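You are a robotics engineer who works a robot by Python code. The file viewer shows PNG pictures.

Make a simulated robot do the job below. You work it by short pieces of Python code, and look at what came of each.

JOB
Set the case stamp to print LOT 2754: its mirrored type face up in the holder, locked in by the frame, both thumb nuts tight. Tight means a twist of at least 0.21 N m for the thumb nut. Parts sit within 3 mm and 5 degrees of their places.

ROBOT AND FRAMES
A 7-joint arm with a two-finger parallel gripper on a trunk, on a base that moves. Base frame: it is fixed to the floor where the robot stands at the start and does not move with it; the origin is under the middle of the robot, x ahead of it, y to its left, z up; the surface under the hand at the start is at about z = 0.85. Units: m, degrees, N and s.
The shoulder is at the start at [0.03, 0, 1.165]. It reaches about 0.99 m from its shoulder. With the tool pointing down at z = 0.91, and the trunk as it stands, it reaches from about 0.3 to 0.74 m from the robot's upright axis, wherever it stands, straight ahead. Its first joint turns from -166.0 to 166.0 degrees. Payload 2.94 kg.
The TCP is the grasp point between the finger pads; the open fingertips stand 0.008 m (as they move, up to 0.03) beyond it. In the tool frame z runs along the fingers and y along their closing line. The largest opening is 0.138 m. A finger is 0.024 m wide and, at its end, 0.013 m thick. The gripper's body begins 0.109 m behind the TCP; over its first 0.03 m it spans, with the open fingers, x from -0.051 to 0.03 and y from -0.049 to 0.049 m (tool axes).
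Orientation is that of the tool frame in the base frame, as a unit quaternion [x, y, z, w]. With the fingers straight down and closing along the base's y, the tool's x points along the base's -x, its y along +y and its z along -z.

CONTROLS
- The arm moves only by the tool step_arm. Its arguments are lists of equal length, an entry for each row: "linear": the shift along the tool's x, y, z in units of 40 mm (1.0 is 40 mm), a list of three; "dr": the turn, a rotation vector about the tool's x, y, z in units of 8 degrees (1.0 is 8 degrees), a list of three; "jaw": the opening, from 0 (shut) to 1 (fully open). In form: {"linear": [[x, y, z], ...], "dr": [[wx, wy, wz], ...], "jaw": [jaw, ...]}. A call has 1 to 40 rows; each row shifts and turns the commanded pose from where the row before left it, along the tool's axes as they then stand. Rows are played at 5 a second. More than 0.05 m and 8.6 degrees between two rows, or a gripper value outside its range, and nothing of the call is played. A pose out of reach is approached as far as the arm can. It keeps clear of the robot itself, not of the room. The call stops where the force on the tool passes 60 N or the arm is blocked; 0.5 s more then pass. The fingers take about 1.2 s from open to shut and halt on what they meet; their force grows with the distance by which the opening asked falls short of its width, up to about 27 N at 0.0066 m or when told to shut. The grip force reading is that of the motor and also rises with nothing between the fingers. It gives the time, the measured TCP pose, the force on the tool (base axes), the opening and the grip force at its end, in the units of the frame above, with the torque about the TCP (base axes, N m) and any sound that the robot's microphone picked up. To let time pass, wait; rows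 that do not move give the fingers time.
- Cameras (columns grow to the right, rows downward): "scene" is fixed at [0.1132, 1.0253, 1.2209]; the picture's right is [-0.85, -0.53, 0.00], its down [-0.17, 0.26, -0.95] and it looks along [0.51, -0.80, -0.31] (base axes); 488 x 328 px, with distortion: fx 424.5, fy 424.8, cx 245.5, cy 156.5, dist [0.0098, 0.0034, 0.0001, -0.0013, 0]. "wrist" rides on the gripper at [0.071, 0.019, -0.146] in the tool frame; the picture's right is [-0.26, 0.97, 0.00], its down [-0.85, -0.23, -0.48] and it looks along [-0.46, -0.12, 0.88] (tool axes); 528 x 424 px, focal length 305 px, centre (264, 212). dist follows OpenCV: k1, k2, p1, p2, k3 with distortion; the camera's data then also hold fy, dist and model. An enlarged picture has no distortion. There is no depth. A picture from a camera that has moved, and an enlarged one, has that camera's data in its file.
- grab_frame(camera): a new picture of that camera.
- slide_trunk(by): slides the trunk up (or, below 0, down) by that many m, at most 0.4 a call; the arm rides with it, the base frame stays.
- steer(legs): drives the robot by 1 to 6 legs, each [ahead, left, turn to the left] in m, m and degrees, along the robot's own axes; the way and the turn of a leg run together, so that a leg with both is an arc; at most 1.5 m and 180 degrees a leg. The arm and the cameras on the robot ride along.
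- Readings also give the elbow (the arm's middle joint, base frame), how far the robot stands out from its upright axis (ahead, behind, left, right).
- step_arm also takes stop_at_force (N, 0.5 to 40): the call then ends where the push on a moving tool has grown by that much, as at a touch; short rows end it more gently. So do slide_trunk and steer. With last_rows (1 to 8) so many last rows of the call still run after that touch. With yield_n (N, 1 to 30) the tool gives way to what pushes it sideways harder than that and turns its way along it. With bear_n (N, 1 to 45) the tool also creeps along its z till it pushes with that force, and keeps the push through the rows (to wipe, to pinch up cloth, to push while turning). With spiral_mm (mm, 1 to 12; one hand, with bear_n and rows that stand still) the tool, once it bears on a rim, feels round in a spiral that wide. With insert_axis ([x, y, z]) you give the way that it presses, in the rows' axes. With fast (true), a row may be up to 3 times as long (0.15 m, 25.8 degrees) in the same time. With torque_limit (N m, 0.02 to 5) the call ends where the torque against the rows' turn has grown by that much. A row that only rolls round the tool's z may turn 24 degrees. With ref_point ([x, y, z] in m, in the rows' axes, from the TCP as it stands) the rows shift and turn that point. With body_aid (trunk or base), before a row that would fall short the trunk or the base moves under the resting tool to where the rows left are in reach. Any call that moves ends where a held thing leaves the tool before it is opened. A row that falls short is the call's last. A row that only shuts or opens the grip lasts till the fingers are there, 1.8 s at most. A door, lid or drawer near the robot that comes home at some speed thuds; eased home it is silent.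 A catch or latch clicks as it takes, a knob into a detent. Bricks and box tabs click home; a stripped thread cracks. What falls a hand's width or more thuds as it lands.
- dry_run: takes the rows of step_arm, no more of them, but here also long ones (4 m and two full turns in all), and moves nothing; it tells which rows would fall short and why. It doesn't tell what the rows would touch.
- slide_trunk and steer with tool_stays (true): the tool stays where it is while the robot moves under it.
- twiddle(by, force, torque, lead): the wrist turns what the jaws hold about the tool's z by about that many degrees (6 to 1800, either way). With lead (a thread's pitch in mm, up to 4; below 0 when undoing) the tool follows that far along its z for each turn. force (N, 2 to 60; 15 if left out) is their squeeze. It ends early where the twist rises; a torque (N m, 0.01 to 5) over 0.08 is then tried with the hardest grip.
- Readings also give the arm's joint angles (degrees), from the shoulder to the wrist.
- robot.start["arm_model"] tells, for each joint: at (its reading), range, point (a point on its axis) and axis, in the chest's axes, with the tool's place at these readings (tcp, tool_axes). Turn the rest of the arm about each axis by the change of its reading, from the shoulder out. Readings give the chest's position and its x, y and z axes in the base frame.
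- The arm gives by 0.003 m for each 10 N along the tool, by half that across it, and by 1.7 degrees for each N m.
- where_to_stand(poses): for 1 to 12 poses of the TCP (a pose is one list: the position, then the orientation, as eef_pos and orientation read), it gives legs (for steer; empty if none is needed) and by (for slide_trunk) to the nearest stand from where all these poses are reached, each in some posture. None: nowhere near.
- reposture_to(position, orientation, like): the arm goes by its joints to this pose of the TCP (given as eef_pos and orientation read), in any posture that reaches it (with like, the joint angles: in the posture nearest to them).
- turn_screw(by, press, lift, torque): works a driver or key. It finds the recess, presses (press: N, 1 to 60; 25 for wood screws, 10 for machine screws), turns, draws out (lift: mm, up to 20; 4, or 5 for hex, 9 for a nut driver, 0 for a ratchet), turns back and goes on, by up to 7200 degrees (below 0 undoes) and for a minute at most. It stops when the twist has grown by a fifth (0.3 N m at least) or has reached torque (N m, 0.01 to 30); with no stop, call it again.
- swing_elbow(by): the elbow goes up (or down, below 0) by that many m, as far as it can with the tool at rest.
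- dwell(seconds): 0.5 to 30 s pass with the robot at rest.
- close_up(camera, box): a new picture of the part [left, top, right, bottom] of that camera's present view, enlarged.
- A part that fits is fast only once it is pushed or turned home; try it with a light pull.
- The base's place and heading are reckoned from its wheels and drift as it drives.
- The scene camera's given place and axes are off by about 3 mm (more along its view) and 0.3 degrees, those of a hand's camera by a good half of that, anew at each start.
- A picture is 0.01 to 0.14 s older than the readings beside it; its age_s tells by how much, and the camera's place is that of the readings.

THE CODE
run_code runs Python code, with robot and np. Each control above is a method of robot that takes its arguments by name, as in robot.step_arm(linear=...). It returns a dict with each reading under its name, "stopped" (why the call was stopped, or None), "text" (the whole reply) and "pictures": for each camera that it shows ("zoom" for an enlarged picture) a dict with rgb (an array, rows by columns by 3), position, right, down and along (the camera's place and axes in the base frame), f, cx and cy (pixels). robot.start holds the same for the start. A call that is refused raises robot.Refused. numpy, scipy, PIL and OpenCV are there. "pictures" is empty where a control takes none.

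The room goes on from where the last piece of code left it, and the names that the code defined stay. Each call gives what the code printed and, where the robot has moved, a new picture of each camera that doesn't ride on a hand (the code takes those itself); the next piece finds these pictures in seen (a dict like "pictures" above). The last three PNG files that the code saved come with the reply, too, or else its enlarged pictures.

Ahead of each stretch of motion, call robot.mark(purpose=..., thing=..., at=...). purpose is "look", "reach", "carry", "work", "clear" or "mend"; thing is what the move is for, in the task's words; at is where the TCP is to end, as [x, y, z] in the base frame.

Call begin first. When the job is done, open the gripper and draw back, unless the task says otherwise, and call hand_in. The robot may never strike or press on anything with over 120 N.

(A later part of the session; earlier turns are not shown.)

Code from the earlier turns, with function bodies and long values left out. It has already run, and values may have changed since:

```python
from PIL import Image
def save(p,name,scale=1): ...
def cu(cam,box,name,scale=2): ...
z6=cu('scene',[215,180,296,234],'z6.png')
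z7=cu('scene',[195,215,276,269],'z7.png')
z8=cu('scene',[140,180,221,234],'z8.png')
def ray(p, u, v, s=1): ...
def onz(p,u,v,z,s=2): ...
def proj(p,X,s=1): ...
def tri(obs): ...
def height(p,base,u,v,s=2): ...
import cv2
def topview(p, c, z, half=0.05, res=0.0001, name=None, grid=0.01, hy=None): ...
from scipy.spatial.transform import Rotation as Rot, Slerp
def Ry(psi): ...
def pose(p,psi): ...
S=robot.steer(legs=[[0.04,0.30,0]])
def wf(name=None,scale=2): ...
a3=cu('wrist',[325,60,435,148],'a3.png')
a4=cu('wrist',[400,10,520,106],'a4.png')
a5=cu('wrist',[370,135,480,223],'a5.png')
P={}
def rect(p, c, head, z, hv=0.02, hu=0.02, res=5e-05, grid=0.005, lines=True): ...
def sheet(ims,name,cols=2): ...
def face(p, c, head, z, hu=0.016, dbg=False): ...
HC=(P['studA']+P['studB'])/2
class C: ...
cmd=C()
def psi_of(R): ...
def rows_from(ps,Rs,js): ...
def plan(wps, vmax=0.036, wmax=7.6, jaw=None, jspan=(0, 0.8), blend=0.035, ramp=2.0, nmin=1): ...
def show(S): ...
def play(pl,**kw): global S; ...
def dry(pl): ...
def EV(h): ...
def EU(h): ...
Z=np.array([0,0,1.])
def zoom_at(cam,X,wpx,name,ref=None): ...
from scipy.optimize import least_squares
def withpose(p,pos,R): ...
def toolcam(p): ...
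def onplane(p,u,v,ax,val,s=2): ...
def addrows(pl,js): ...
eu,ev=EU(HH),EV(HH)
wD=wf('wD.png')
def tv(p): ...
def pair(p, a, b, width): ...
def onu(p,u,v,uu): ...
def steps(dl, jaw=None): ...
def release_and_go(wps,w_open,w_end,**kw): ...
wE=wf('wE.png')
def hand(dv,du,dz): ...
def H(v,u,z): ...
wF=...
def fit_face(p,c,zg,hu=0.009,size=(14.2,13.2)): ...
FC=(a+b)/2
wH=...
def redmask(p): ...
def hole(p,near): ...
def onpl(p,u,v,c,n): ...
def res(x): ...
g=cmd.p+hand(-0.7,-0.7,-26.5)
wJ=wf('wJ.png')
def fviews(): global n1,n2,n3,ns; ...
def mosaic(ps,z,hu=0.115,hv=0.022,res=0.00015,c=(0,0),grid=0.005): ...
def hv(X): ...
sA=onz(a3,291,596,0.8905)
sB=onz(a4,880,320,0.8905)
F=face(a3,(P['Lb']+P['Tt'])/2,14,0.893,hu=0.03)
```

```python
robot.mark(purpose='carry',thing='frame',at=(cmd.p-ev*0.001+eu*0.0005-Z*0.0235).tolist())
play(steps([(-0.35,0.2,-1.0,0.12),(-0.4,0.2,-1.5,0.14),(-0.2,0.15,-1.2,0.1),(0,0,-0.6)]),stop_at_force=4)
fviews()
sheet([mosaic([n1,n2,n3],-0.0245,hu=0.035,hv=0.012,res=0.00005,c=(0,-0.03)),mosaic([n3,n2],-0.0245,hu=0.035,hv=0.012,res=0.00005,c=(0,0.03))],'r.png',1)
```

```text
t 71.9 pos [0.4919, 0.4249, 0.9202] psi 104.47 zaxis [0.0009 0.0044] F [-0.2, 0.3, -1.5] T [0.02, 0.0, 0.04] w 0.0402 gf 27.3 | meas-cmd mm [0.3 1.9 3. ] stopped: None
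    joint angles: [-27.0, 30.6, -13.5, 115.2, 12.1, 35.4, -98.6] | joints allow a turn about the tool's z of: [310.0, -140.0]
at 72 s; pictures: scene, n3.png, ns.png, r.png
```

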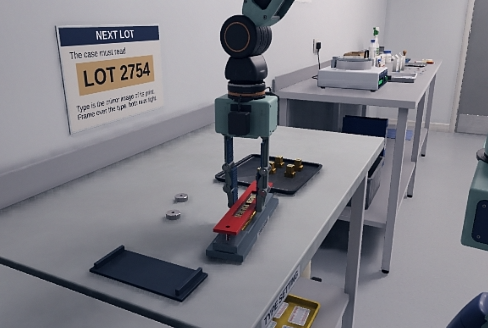

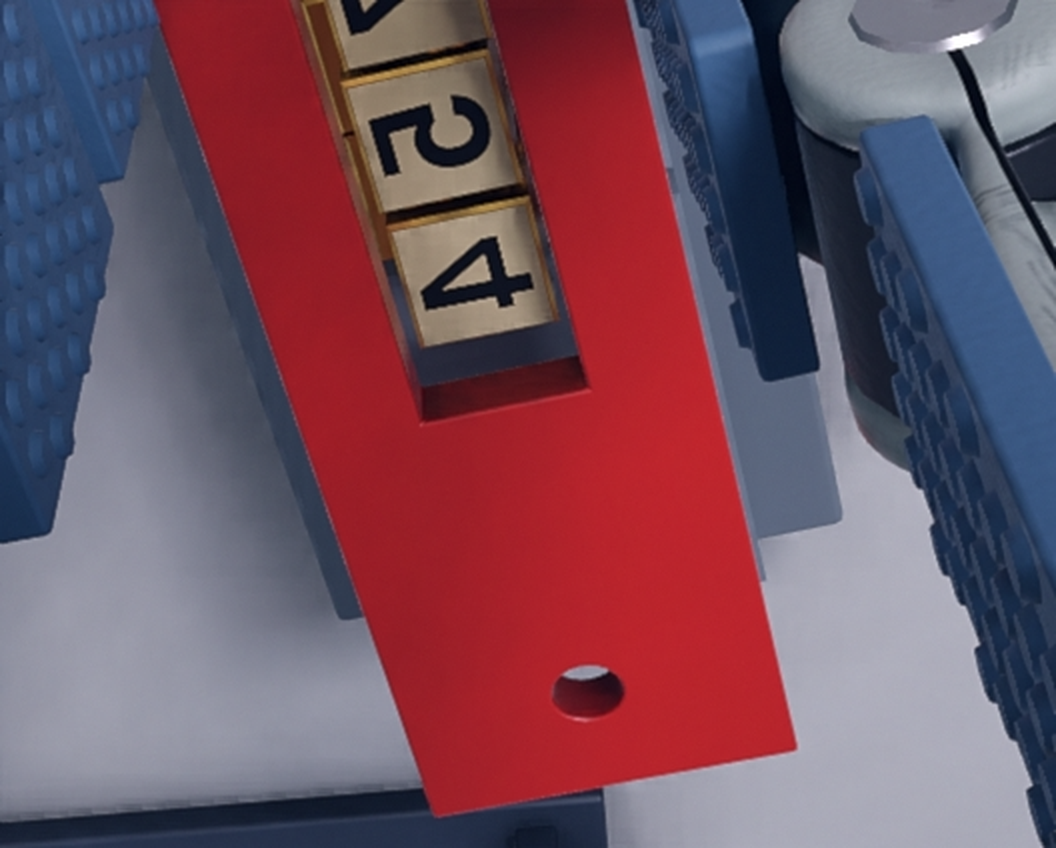

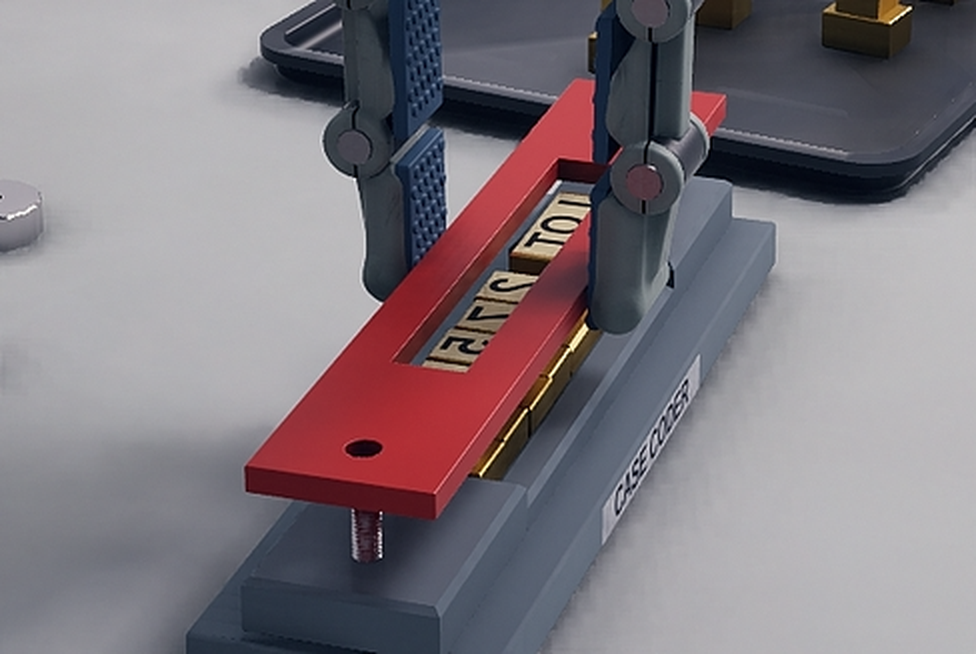

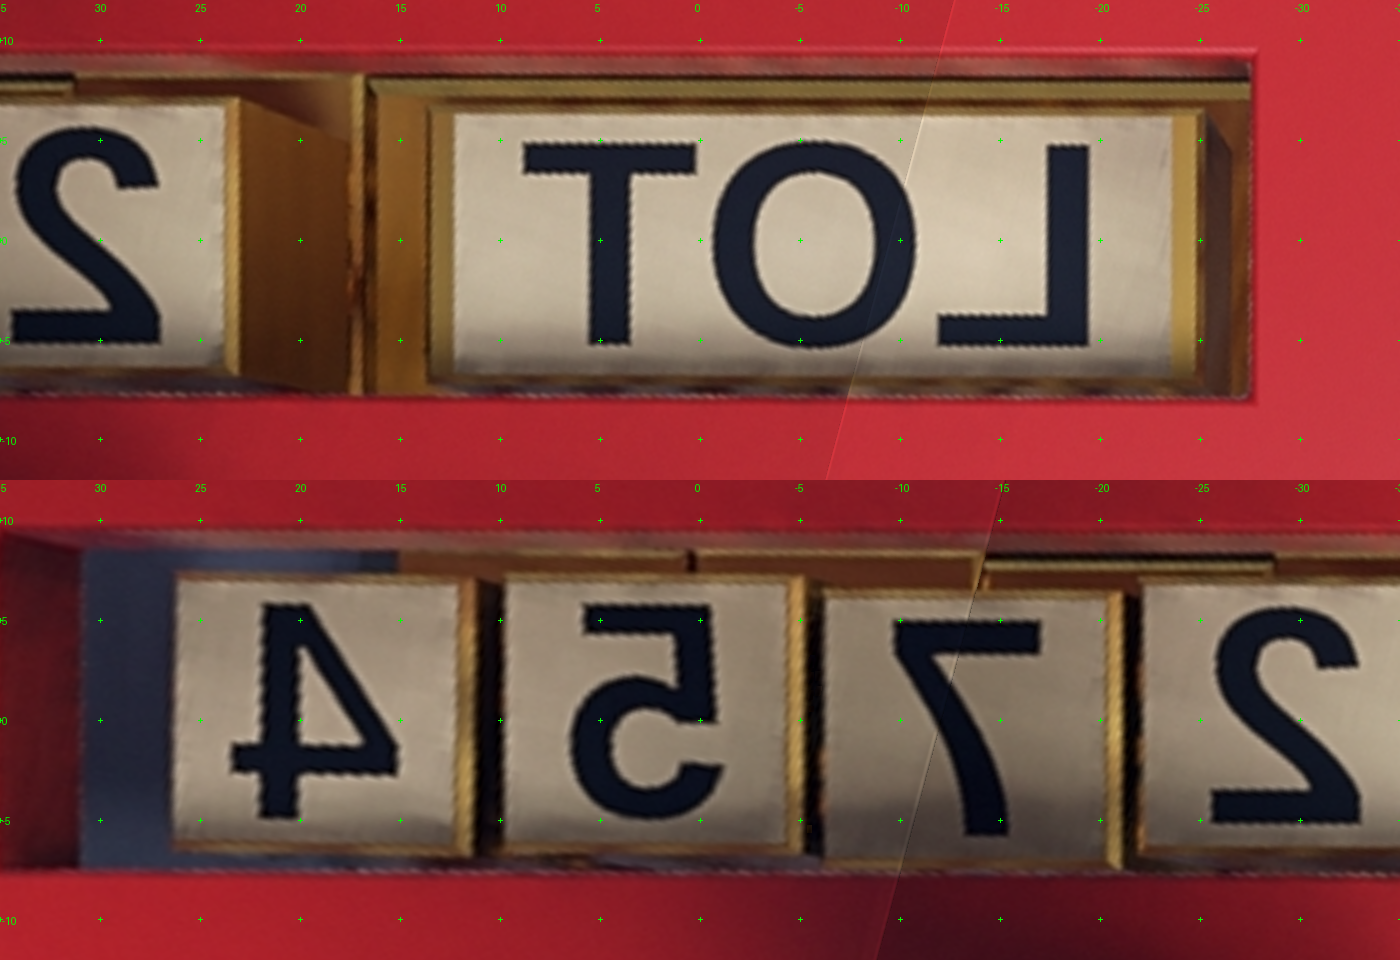

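```python
robot.mark(purpose='carry',thing='frame',at=(cmd.p-eu*0.0007-Z*0.0195).tolist())
pre=cmd.p.copy()
play(steps([(-0.1,-0.4,-0.5),(0,-0.3,-0.8),(0,0,-1.0),(0,0,-1.0),(0,0,-1.0),(0,0,-1.2),(0,0,-1.5),(0,0,-2),(0,0,-2.5),(0,0,-2.5),(0,0,-2),(0,0,-1.5),(0,0,-1.0),(0,0,-0.8),(0,0,0),(0,0,0),(0,0,0)]),stop_at_force=5)
fviews()
sheet([mosaic([n1,n2,n3],-0.018),mosaic([n1,n2,n3],-0.006)],'r.png',1)
```

```text
t 75.5 pos [0.4915, 0.4232, 0.901] psi 104.38 zaxis [0.0012 0.0016] F [-0.2, -0.6, -0.7] T [-0.05, -0.08, 0.02] w 0.0402 gf 26.5 | meas-cmd mm [-0.2  0.9  3.1] stopped: stopped in row 15: the force on the tool changed by as much as was asked; the commanded pose now lies on the row's line, as far along as the tool got
    joint angles: [-26.1, 32.8, -12.5, 115.6, 12.6, 32.8, -99.2] | joints allow a turn about the tool's z of: [310.0, -140.0] | stopped in row 15: the force on the tool changed by as much as was asked; the commanded pose now lies on the row's line, as far along as the tool got
at 75 s; pictures: scene, n3.png, ns.png, r.png
```

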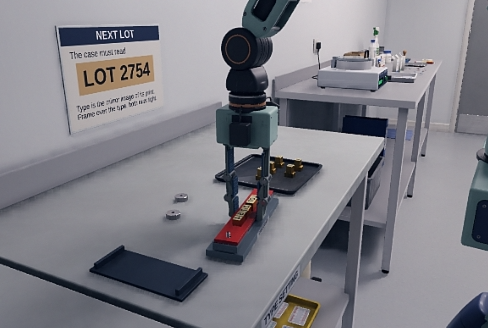

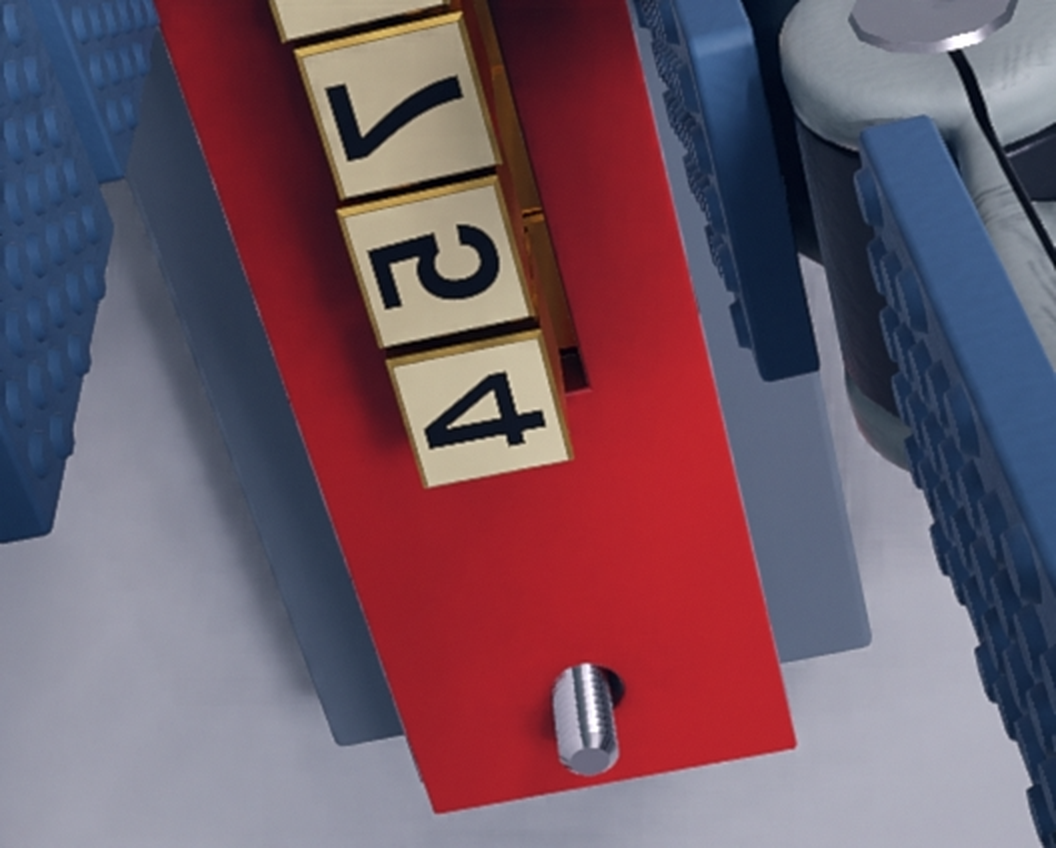

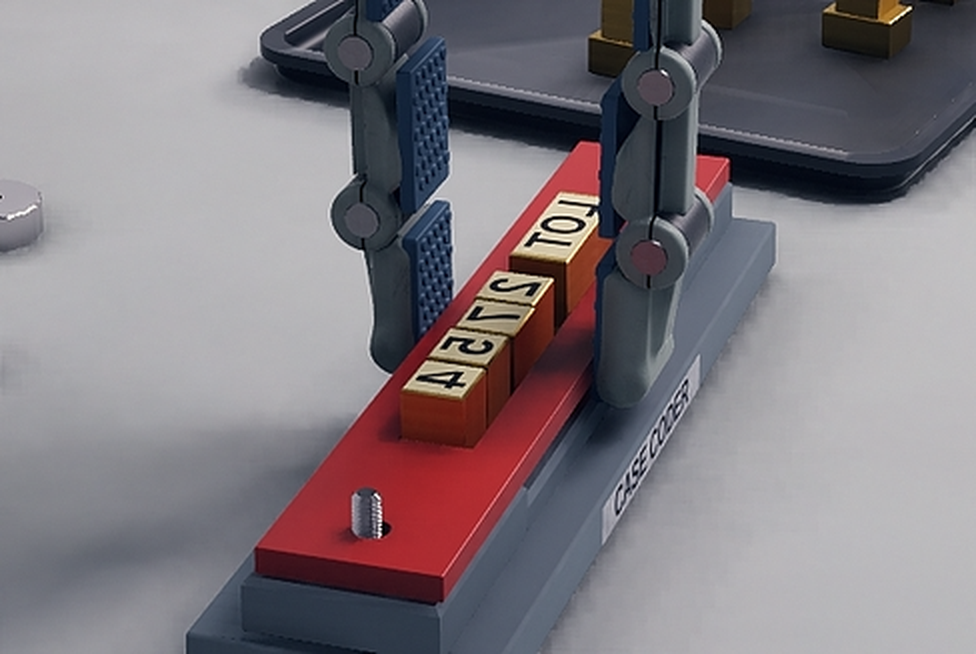

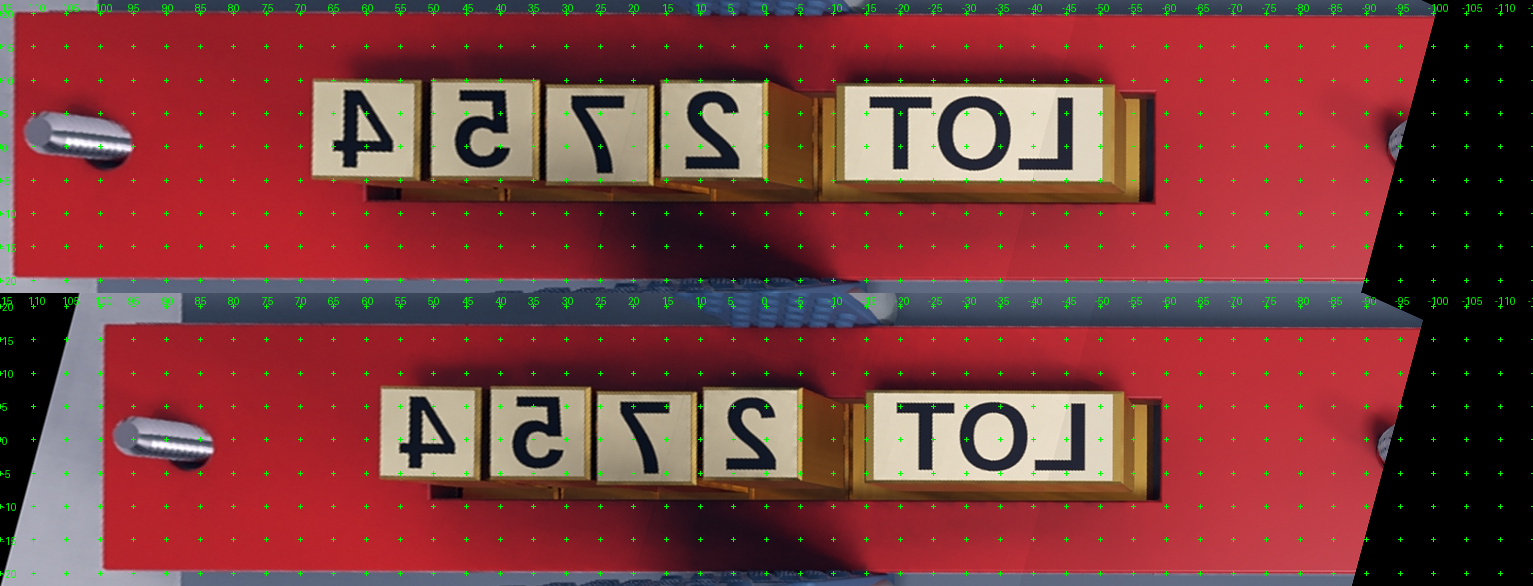

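```python
cmd.p=cmd.p+Z*0.0015
q1=cu('wrist',[272,294,324,336],'q1.png')
q2=zoom_at('scene',np.r_[P['studB'][:2],0.882],45,'q2.png')
N1=onz(z8,497,189,0.8597); N2=onz(z8,398,392,0.8597); print(N1,N2)
print('dia',np.linalg.norm(onz(z8,311,395,0.8597)-onz(z8,487,390,0.8597)))
print([onz(p,u,v,0.8597) for p,u,v in ((wD,149,411),(wJ,158,434),(wH,191,594),(wF,133,706))])
print([onz(p,u,v,0.8597) for p,u,v in ((wH,84,673),(wF,59,586),(wE,900,671),(a5,259,637))])
im=Image.fromarray(z7['rgb'].astype(np.uint8)).crop((175,90,225,165)).resize((600,900),Image.BICUBIC); im.save('st.png')
b=P['studB']; print(height(z7,b,397,206),height(z7,b,399,301))
```

```text
[0.6777 0.3884 0.8597] [0.6369 0.4608 0.8597]
dia 0.028311777491936068
[array([0.639 , 0.4633, 0.8597]), array([0.6412, 0.4628, 0.8597]), array([0.6375, 0.4606, 0.8597]), array([0.6402, 0.4677, 0.8597])]
[array([0.6785, 0.3871, 0.8597]), array([0.6814, 0.394 , 0.8597]), array([0.6376, 0.4624, 0.8597]), array([0.68  , 0.3876, 0.8597])]
0.889754998261759 0.8753151921144043
at 75 s; pictures: q1.png, q2.png, st.png
```

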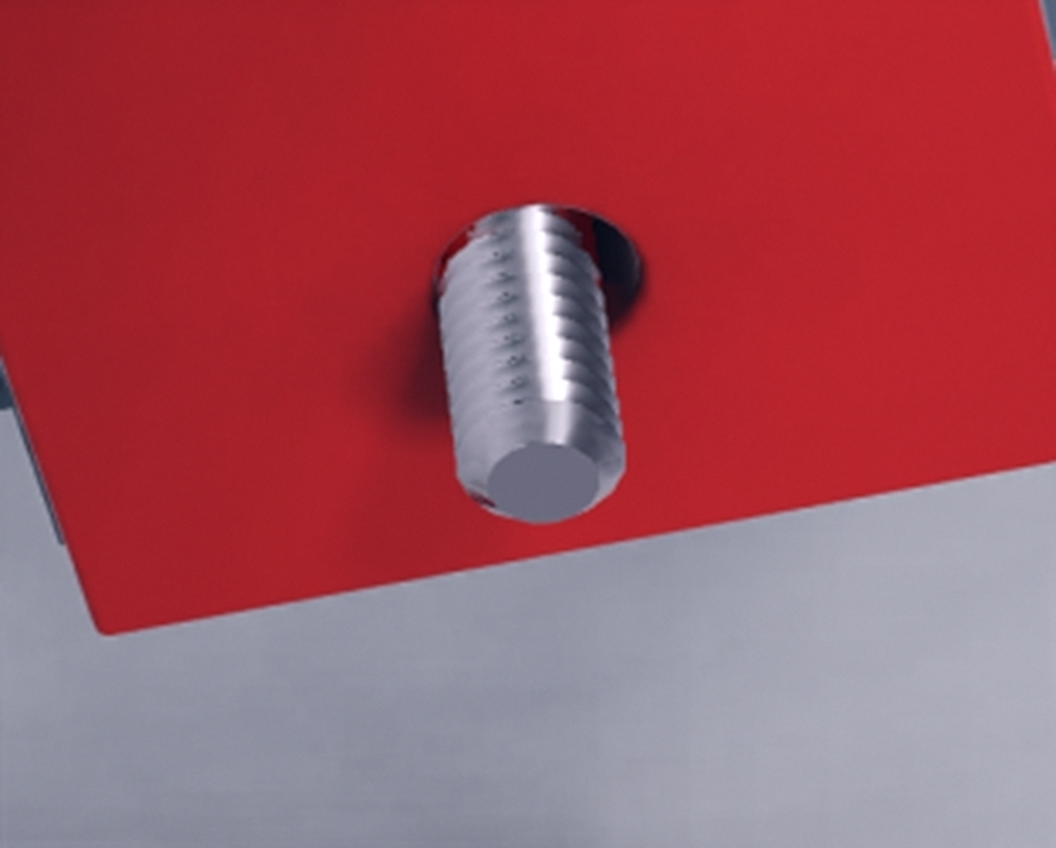

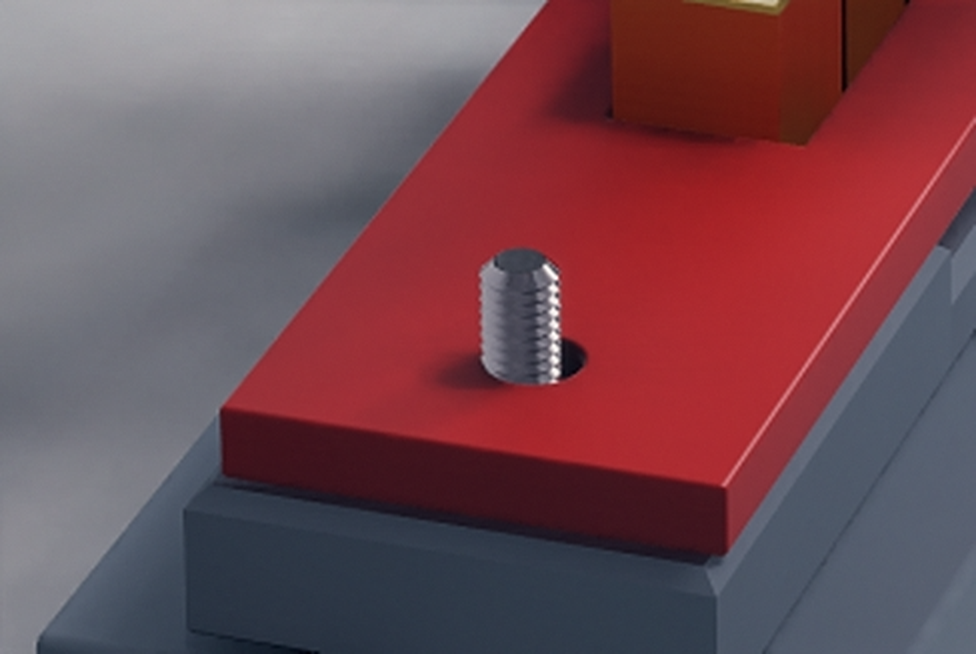

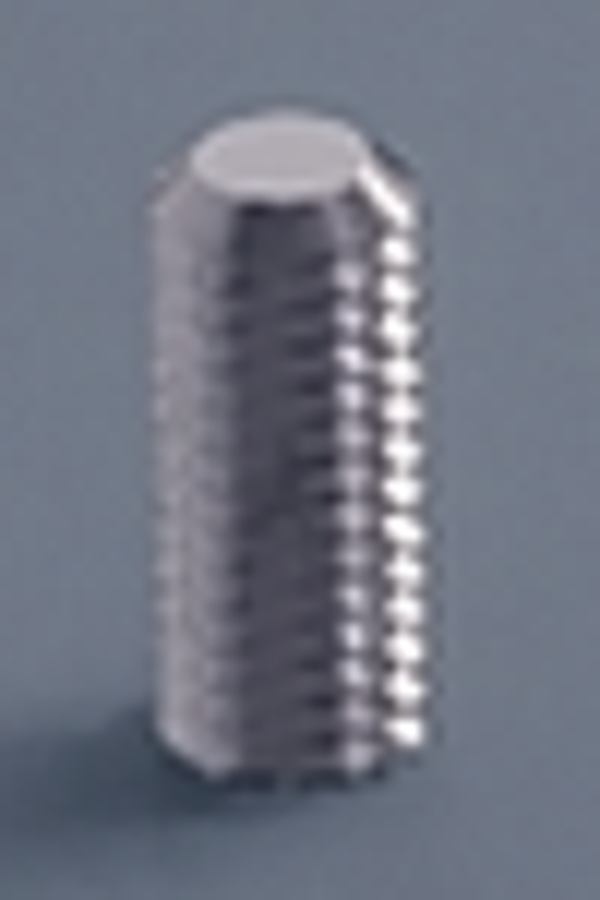

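```python
SETF=cmd.p.copy()
robot.mark(purpose='clear',thing='frame',at=cmd.p.tolist())
play(steps([(0,0,0)],jaw=[0.050]))
g=np.array([0.639,0.463,0.897])
robot.mark(purpose='reach',thing='first thumb nut',at=[g[0],g[1],0.878])
play(plan([(cmd.p+Z*0.045,None),(g+Z*0.04,104),(g,104)],jaw=0.042,jspan=(0.3,0.8),blend=0.018,vmax=0.028,ramp=2.5))
def nutviews(X):
    global u1,u2
    u1=cu('wrist',[185,110,335,230],'u1.png')
    u2=zoom_at('scene',X,70,'u2.png')
nutviews([0.637,0.461,0.865])
sheet([rect(tv(u1),[0,0],0,-0.038,0.02,0.02,0.00005)],'r.png',1)
```

```text
t 76.0 pos [0.4915, 0.4231, 0.901] psi 104.38 zaxis [0.0012 0.0016] F [0.4, -0.5, -0.2] T [0.01, -0.01, 0.05] w 0.0499 gf 0.1 | meas-cmd mm [-0.2  0.8  1.6] stopped: None
    mean force: [-0.2, -0.29, 0.29] | joint angles: [-26.1, 32.8, -12.5, 115.6, 12.6, 32.8, -99.2] | joints allow a turn about the tool's z of: [310.0, -140.0]
t 78.6 pos [0.6417, 0.4649, 0.9006] psi 104.38 zaxis [0.0025 0.0032] F [-0.5, -0.4, 0.8] T [0.01, 0.0, -0.01] w 0.0417 gf 0.0 | meas-cmd mm [2.7 1.9 3.6] stopped: None
    joint angles: [-22.9, 51.0, -11.8, 79.1, 12.1, 51.0, -96.2] | joints allow a turn about the tool's z of: [300.0, -120.0]
at 79 s; pictures: scene, u1.png, u2.png, r.png
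```

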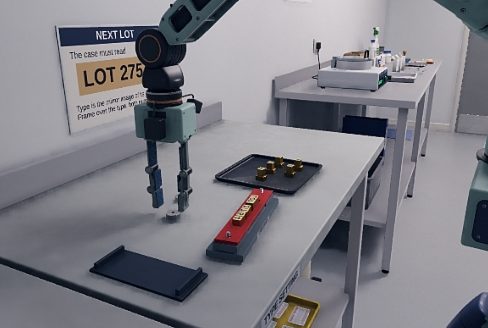

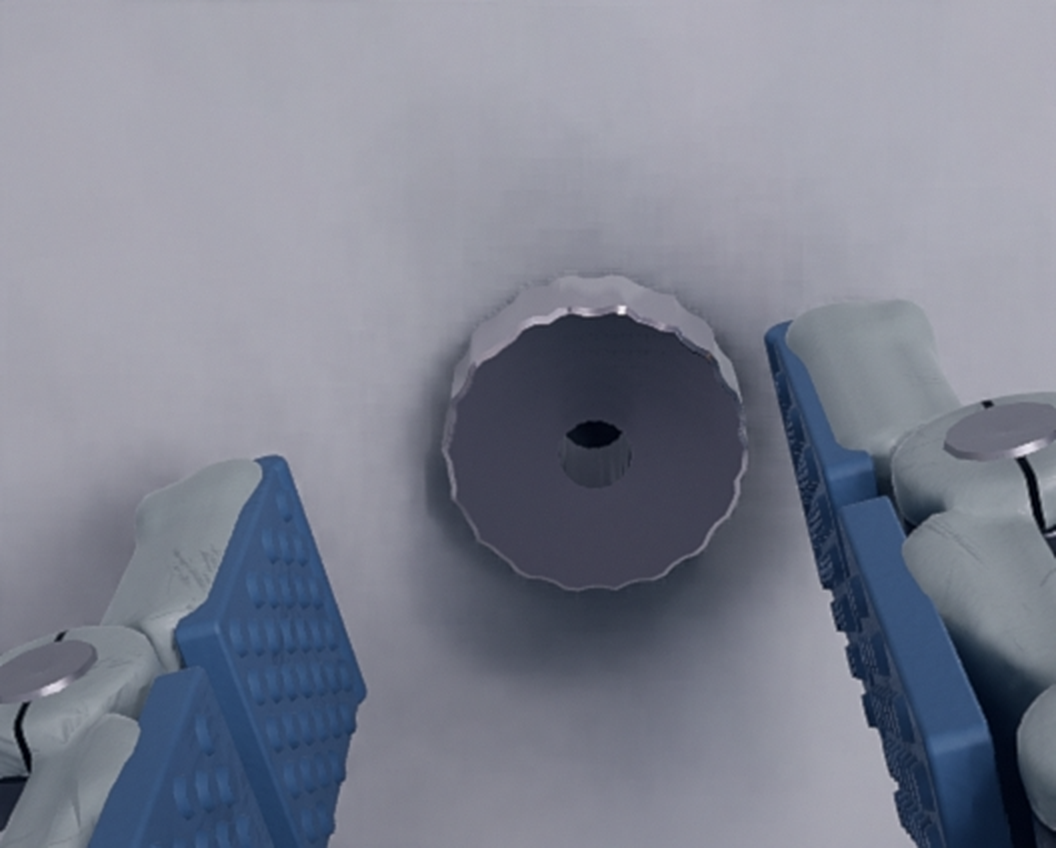

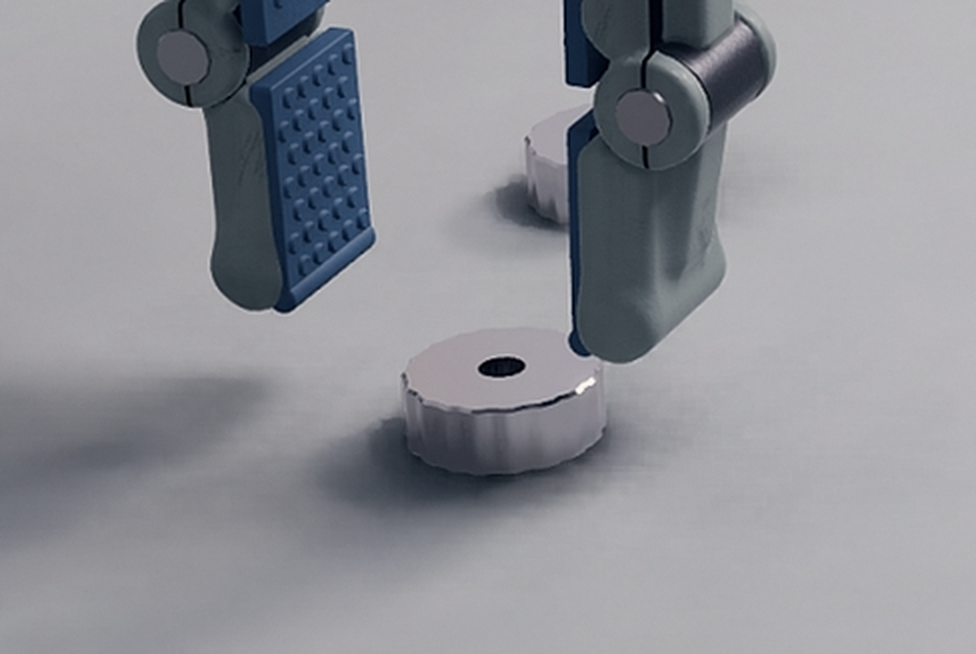

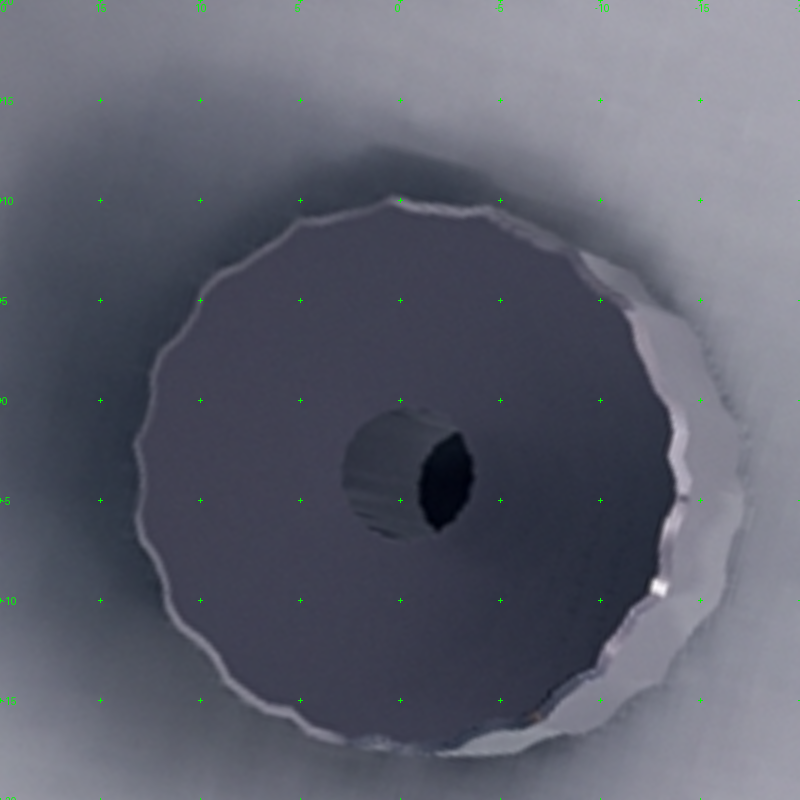

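```python
def rel_fit(ps,obs_s,pw,uvw,Xs,psi=None):
    # obs_s: [(hand-frame point mm,(u,v))] in scene picture ps; Xs: target in scene frame; uvw: its pixel in wrist picture pw
    Rz=Rot.from_euler('z',(psi_of(cmd.R) if psi is None else psi)-90,degrees=True)
    def res(d):
        T=Xs-Rz.apply(d/1000)
        return np.concatenate([proj(ps,T+Rz.apply(np.array(a)/1000),2)-uv for a,uv in obs_s]+[proj(tv(pw),d/1000,2)-uvw])
    s=least_squares(res,[0,0,-38.]); return np.round(s.x,2),np.round(s.fun,1)
Ns=onz(u2,501,367,0.8597)
print(rel_fit(u2,[((21.0,12.4,-26),(295,309)),((21.0,-11.2,-26),(376,243)),((-20.7,12.4,-26),(571,351))],u1,(595,454),Ns))
```

```text
(array([ -3.52,  -0.61, -37.08]), array([-0. ,  0.5,  1.4, -0.2, -5.8, -1.1, -2.4,  1.9]))
at 79 s; pictures: none, as the robot has not moved
```

```python
g=cmd.p+hand(-3.5,-1.1,-16.8)
robot.mark(purpose='reach',thing='first thumb nut',at=g.tolist())
play(plan([(g,None)],vmax=0.005,jaw=0.037,ramp=1.5),stop_at_force=5)
nutviews([0.637,0.461,0.865])
sheet([rect(tv(u1),[0,0],0,-0.020,0.022,0.02,0.00005)],'r.png',1)
```

```text
t 80.0 pos [0.6364, 0.4612, 0.8821] psi 104.38 zaxis [0.0025 0.0032] F [-0.6, -0.6, -0.2] T [0.01, 0.02, -0.02] w 0.0391 gf 0.1 | meas-cmd mm [0.5 0.1 1.9] stopped: None
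    joint angles: [-22.6, 51.9, -11.4, 80.6, 12.2, 48.5, -96.5] | joints allow a turn about the tool's z of: [300.0, -120.0]
at 80 s; pictures: scene, u1.png, u2.png, r.png
```

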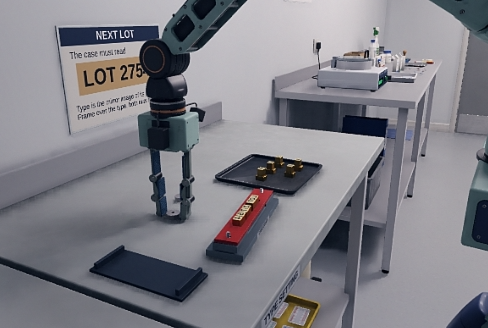

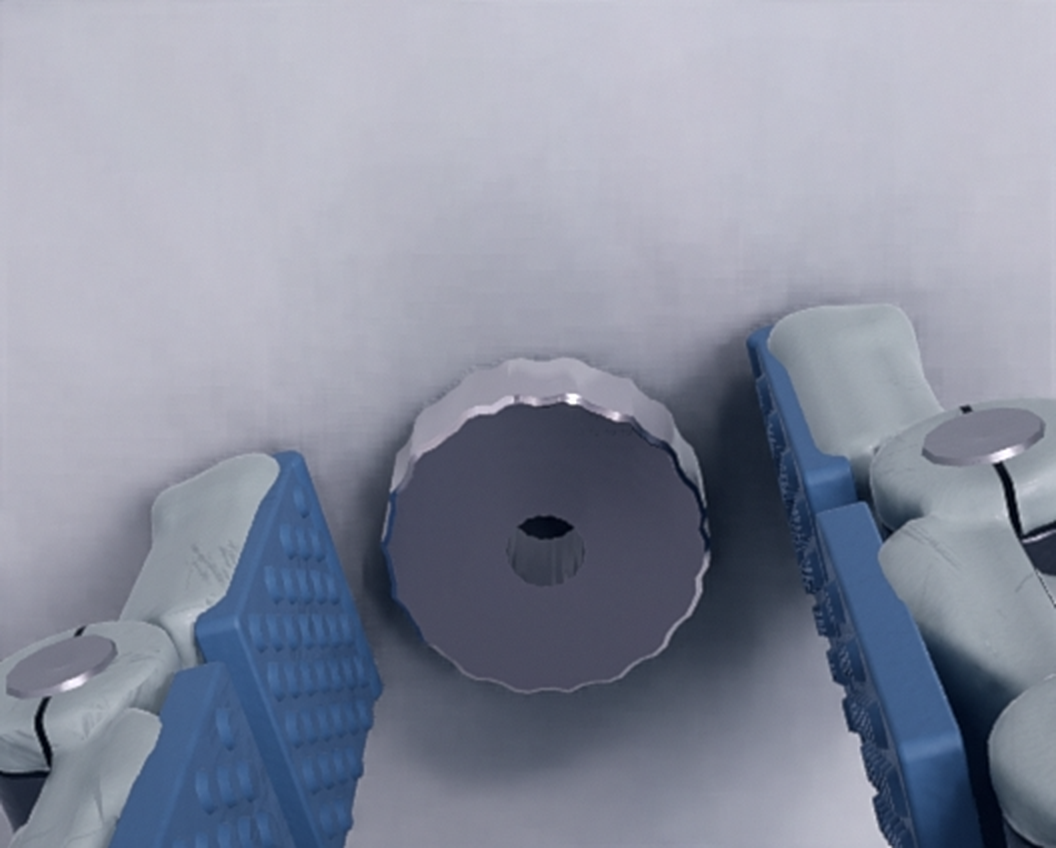

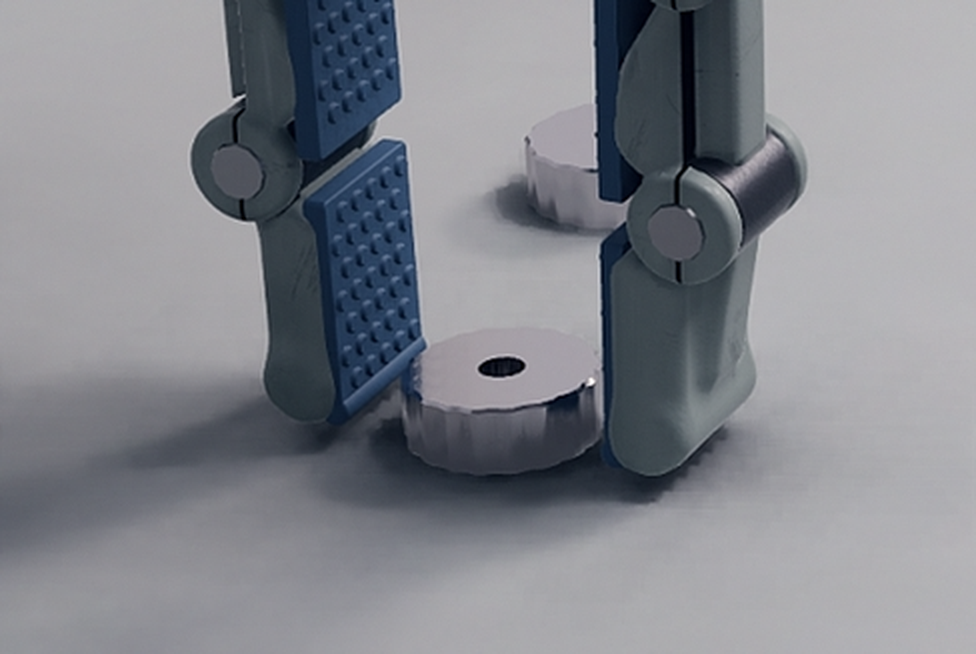

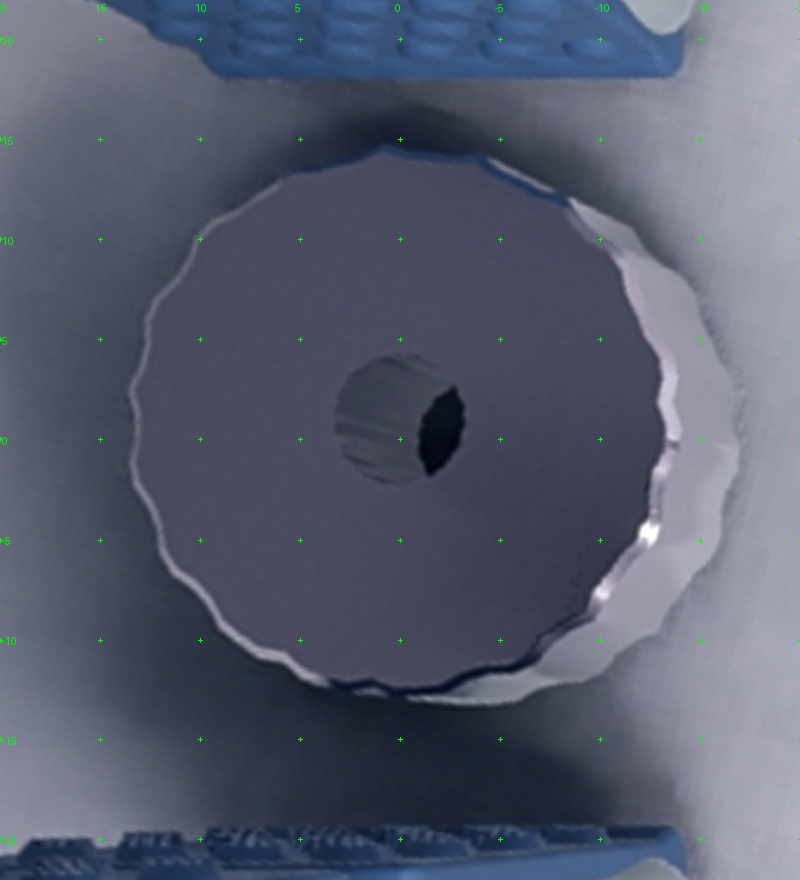

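```python
print(rel_fit(u2,[((19.6,12.4,-26.2),(347,420)),((19.6,-11.2,-26.2),(426,350))],u1,(545,550),Ns))
robot.mark(purpose='reach',thing='first thumb nut',at=cmd.p.tolist())
play(steps([(0.6,-0.3,0),(0,0,0)],jaw=[0.033,0]))
GN=cmd.p.copy()
u1=cu('wrist',[185,110,335,230],'u1.png'); held1=u1
if 0.024<S['grip_width']<0.030:
    sB=SETF+ev*0.0005+eu*0.098; sB[2]=0.9265
    robot.mark(purpose='carry',thing='first thumb nut',at=[sB[0],sB[1],0.919])
    play(plan([(cmd.p+Z*0.058,None),(sB+Z*0.018,104),(sB,104)],blend=0.025,vmax=0.026,ramp=3))
    nutviews(np.r_[P['studB'][:2],0.89])
    sheet([rect(tv(u1),[0,-0.02],0,-0.020,0.025,0.045,0.00008),rect(tv(u1),[0,-0.02],0,-0.033,0.025,0.045,0.00008)],'r.png',1)
```

```text
(array([  1.24,   0.41, -20.89]), array([-1.8, -0.7, -0.1,  0.2, -0.9,  0.8]))
t 81.0 pos [0.6366, 0.4609, 0.8821] psi 104.38 zaxis [0.0025 0.0032] F [0.5, 0.1, -0.3] T [-0.03, -0.01, 0.01] w 0.0281 gf 26.8 | meas-cmd mm [ 0.1 -0.   1.9] stopped: None
    joint angles: [-22.6, 51.9, -11.3, 80.6, 12.2, 48.5, -96.5] | joints allow a turn about the tool's z of: [300.0, -120.0]
t 84.1 pos [0.4682, 0.5173, 0.9267] psi 104.29 zaxis [0.004  0.0019] F [0.8, -0.1, -0.8] T [0.0, -0.02, -0.01] w 0.0281 gf 27.3 | meas-cmd mm [-0.2 -0.2  0.2] stopped: None
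    joint angles: [-38.7, 31.2, -13.0, 112.3, 11.0, 37.6, -85.1] | joints allow a turn about the tool's z of: [300.0, -150.0]
at 84 s; pictures: scene, u1.png, u2.png, r.png
```

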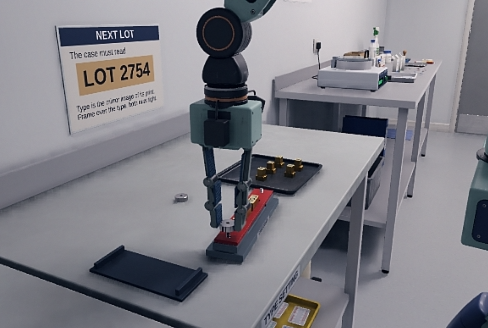

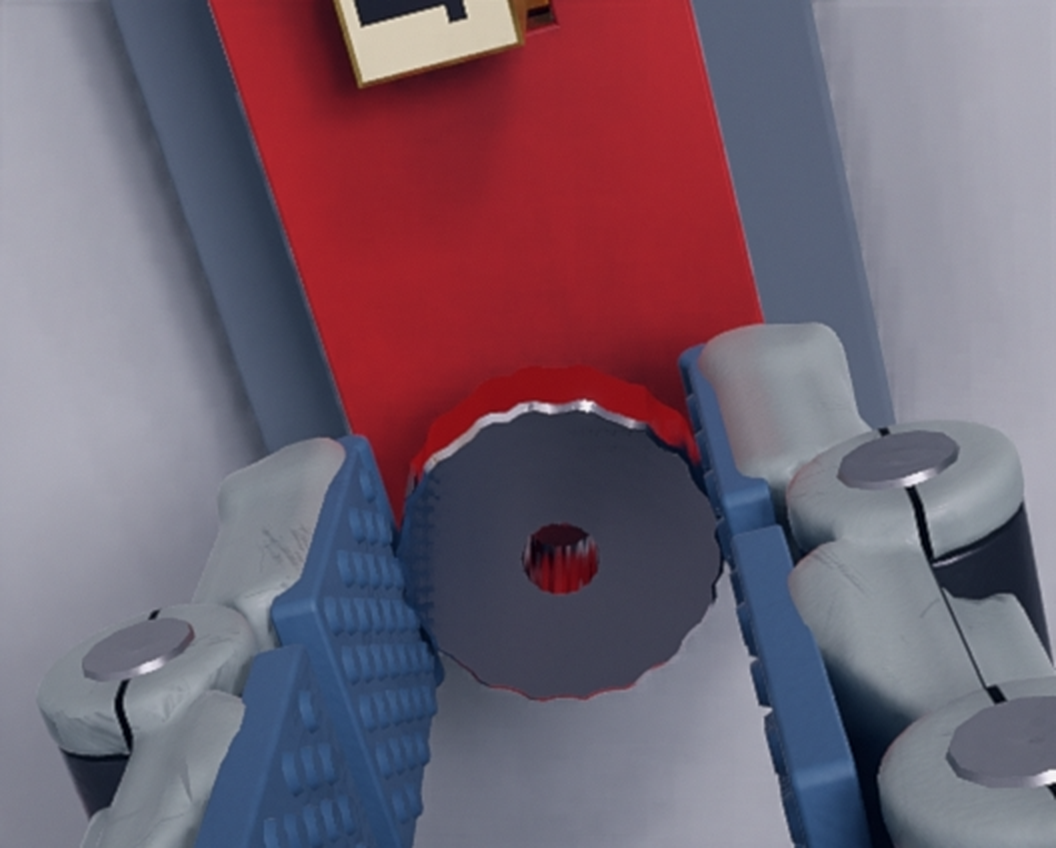

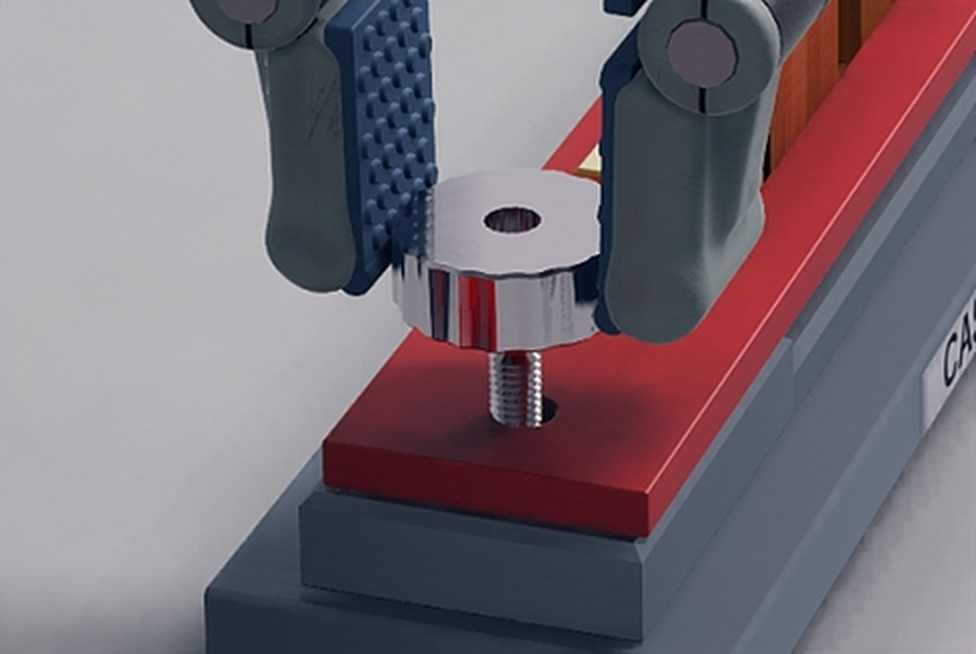

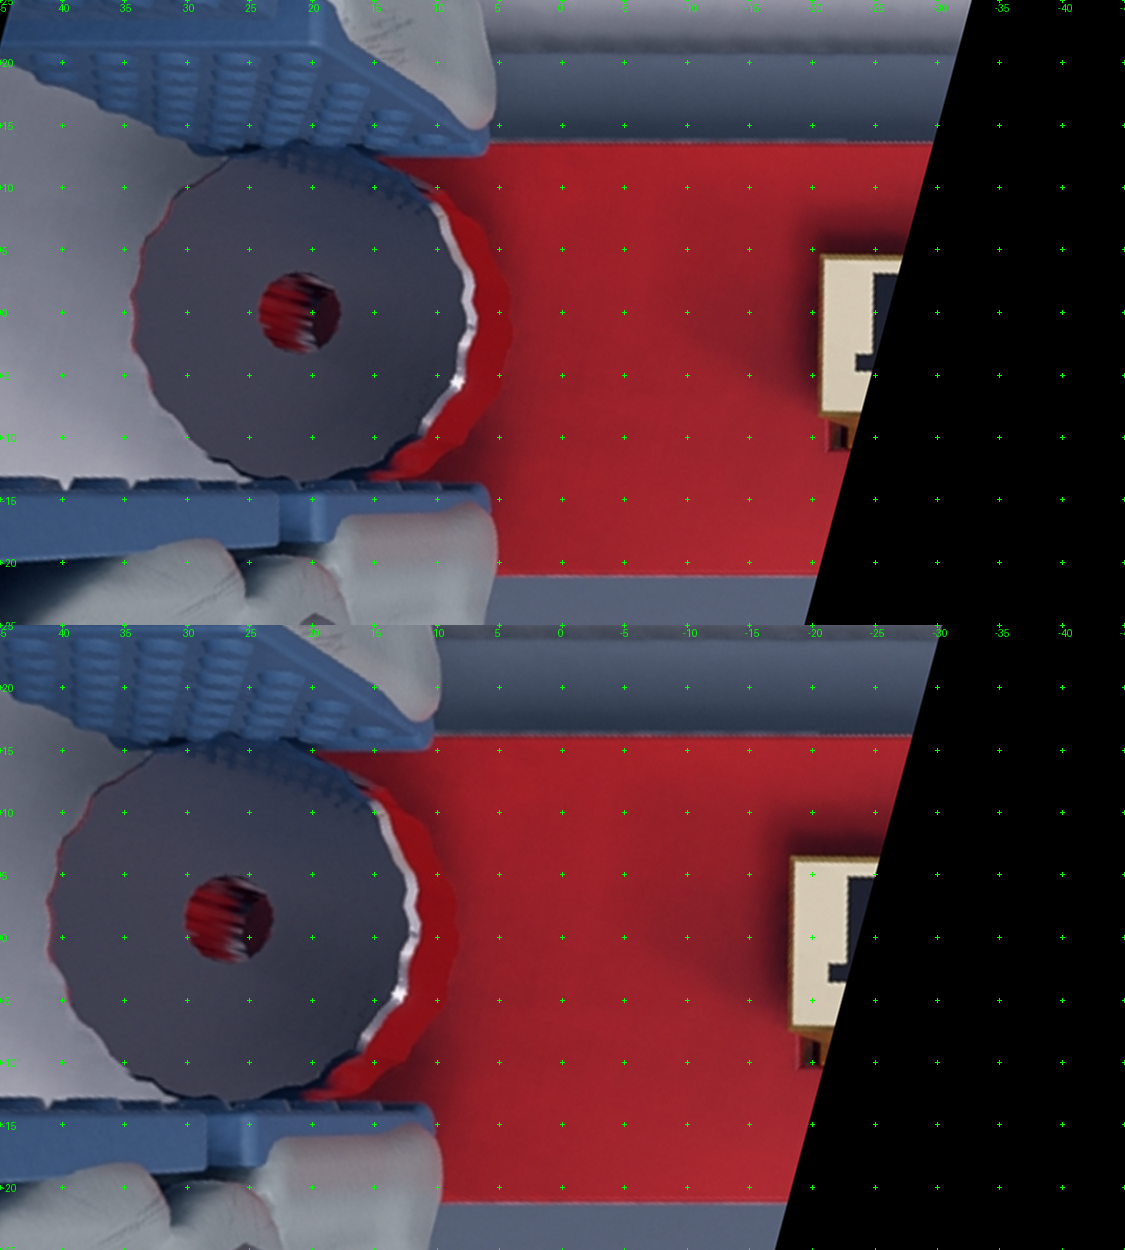

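```python
for uu in (0.0973,0.0989): print(hv(onpl(u2,512,219,HC+eu*uu,eu)))
robot.mark(purpose='carry',thing='first thumb nut',at=(cmd.p-ev*0.0007+eu*0.0013-Z*0.007).tolist())
pre=cmd.p.copy()
play(steps([(-0.3,0.6,-0.6),(-0.3,0.5,-1.0),(-0.1,0.2,-1.0),(0,0,-0.9)]+[(0,0,-0.7)]*12),stop_at_force=3)
nutviews(np.r_[P['studB'][:2],0.89])
sheet([rect(tv(u1),[0,-0.02],0,-0.020,0.025,0.045,0.00008),rect(tv(u1),[0,-0.02],0,-0.026,0.025,0.045,0.00008)],'r.png',1)
```

```text
[ -0.44  97.3  906.09]
[ -1.05  98.9  906.96]
t 87.3 pos [0.4674, 0.5181, 0.9173] psi 104.29 zaxis [0.0028 0.0004] F [0.2, -2.7, -1.0] T [-0.06, -0.03, -0.01] w 0.0281 gf 26.7 | meas-cmd mm [ 0.  -0.5  2.7] stopped: stopped in row 14: the force on the tool changed by as much as was asked; the commanded pose now lies on the row's line, as far along as the tool got
    joint angles: [-38.7, 32.3, -12.6, 112.4, 11.2, 36.4, -85.0] | joints allow a turn about the tool's z of: [300.0, -150.0] | stopped in row 14: the force on the tool changed by as much as was asked; the commanded pose now lies on the row's line, as far along as the tool got
at 87 s; pictures: scene, u1.png, u2.png, r.png
```

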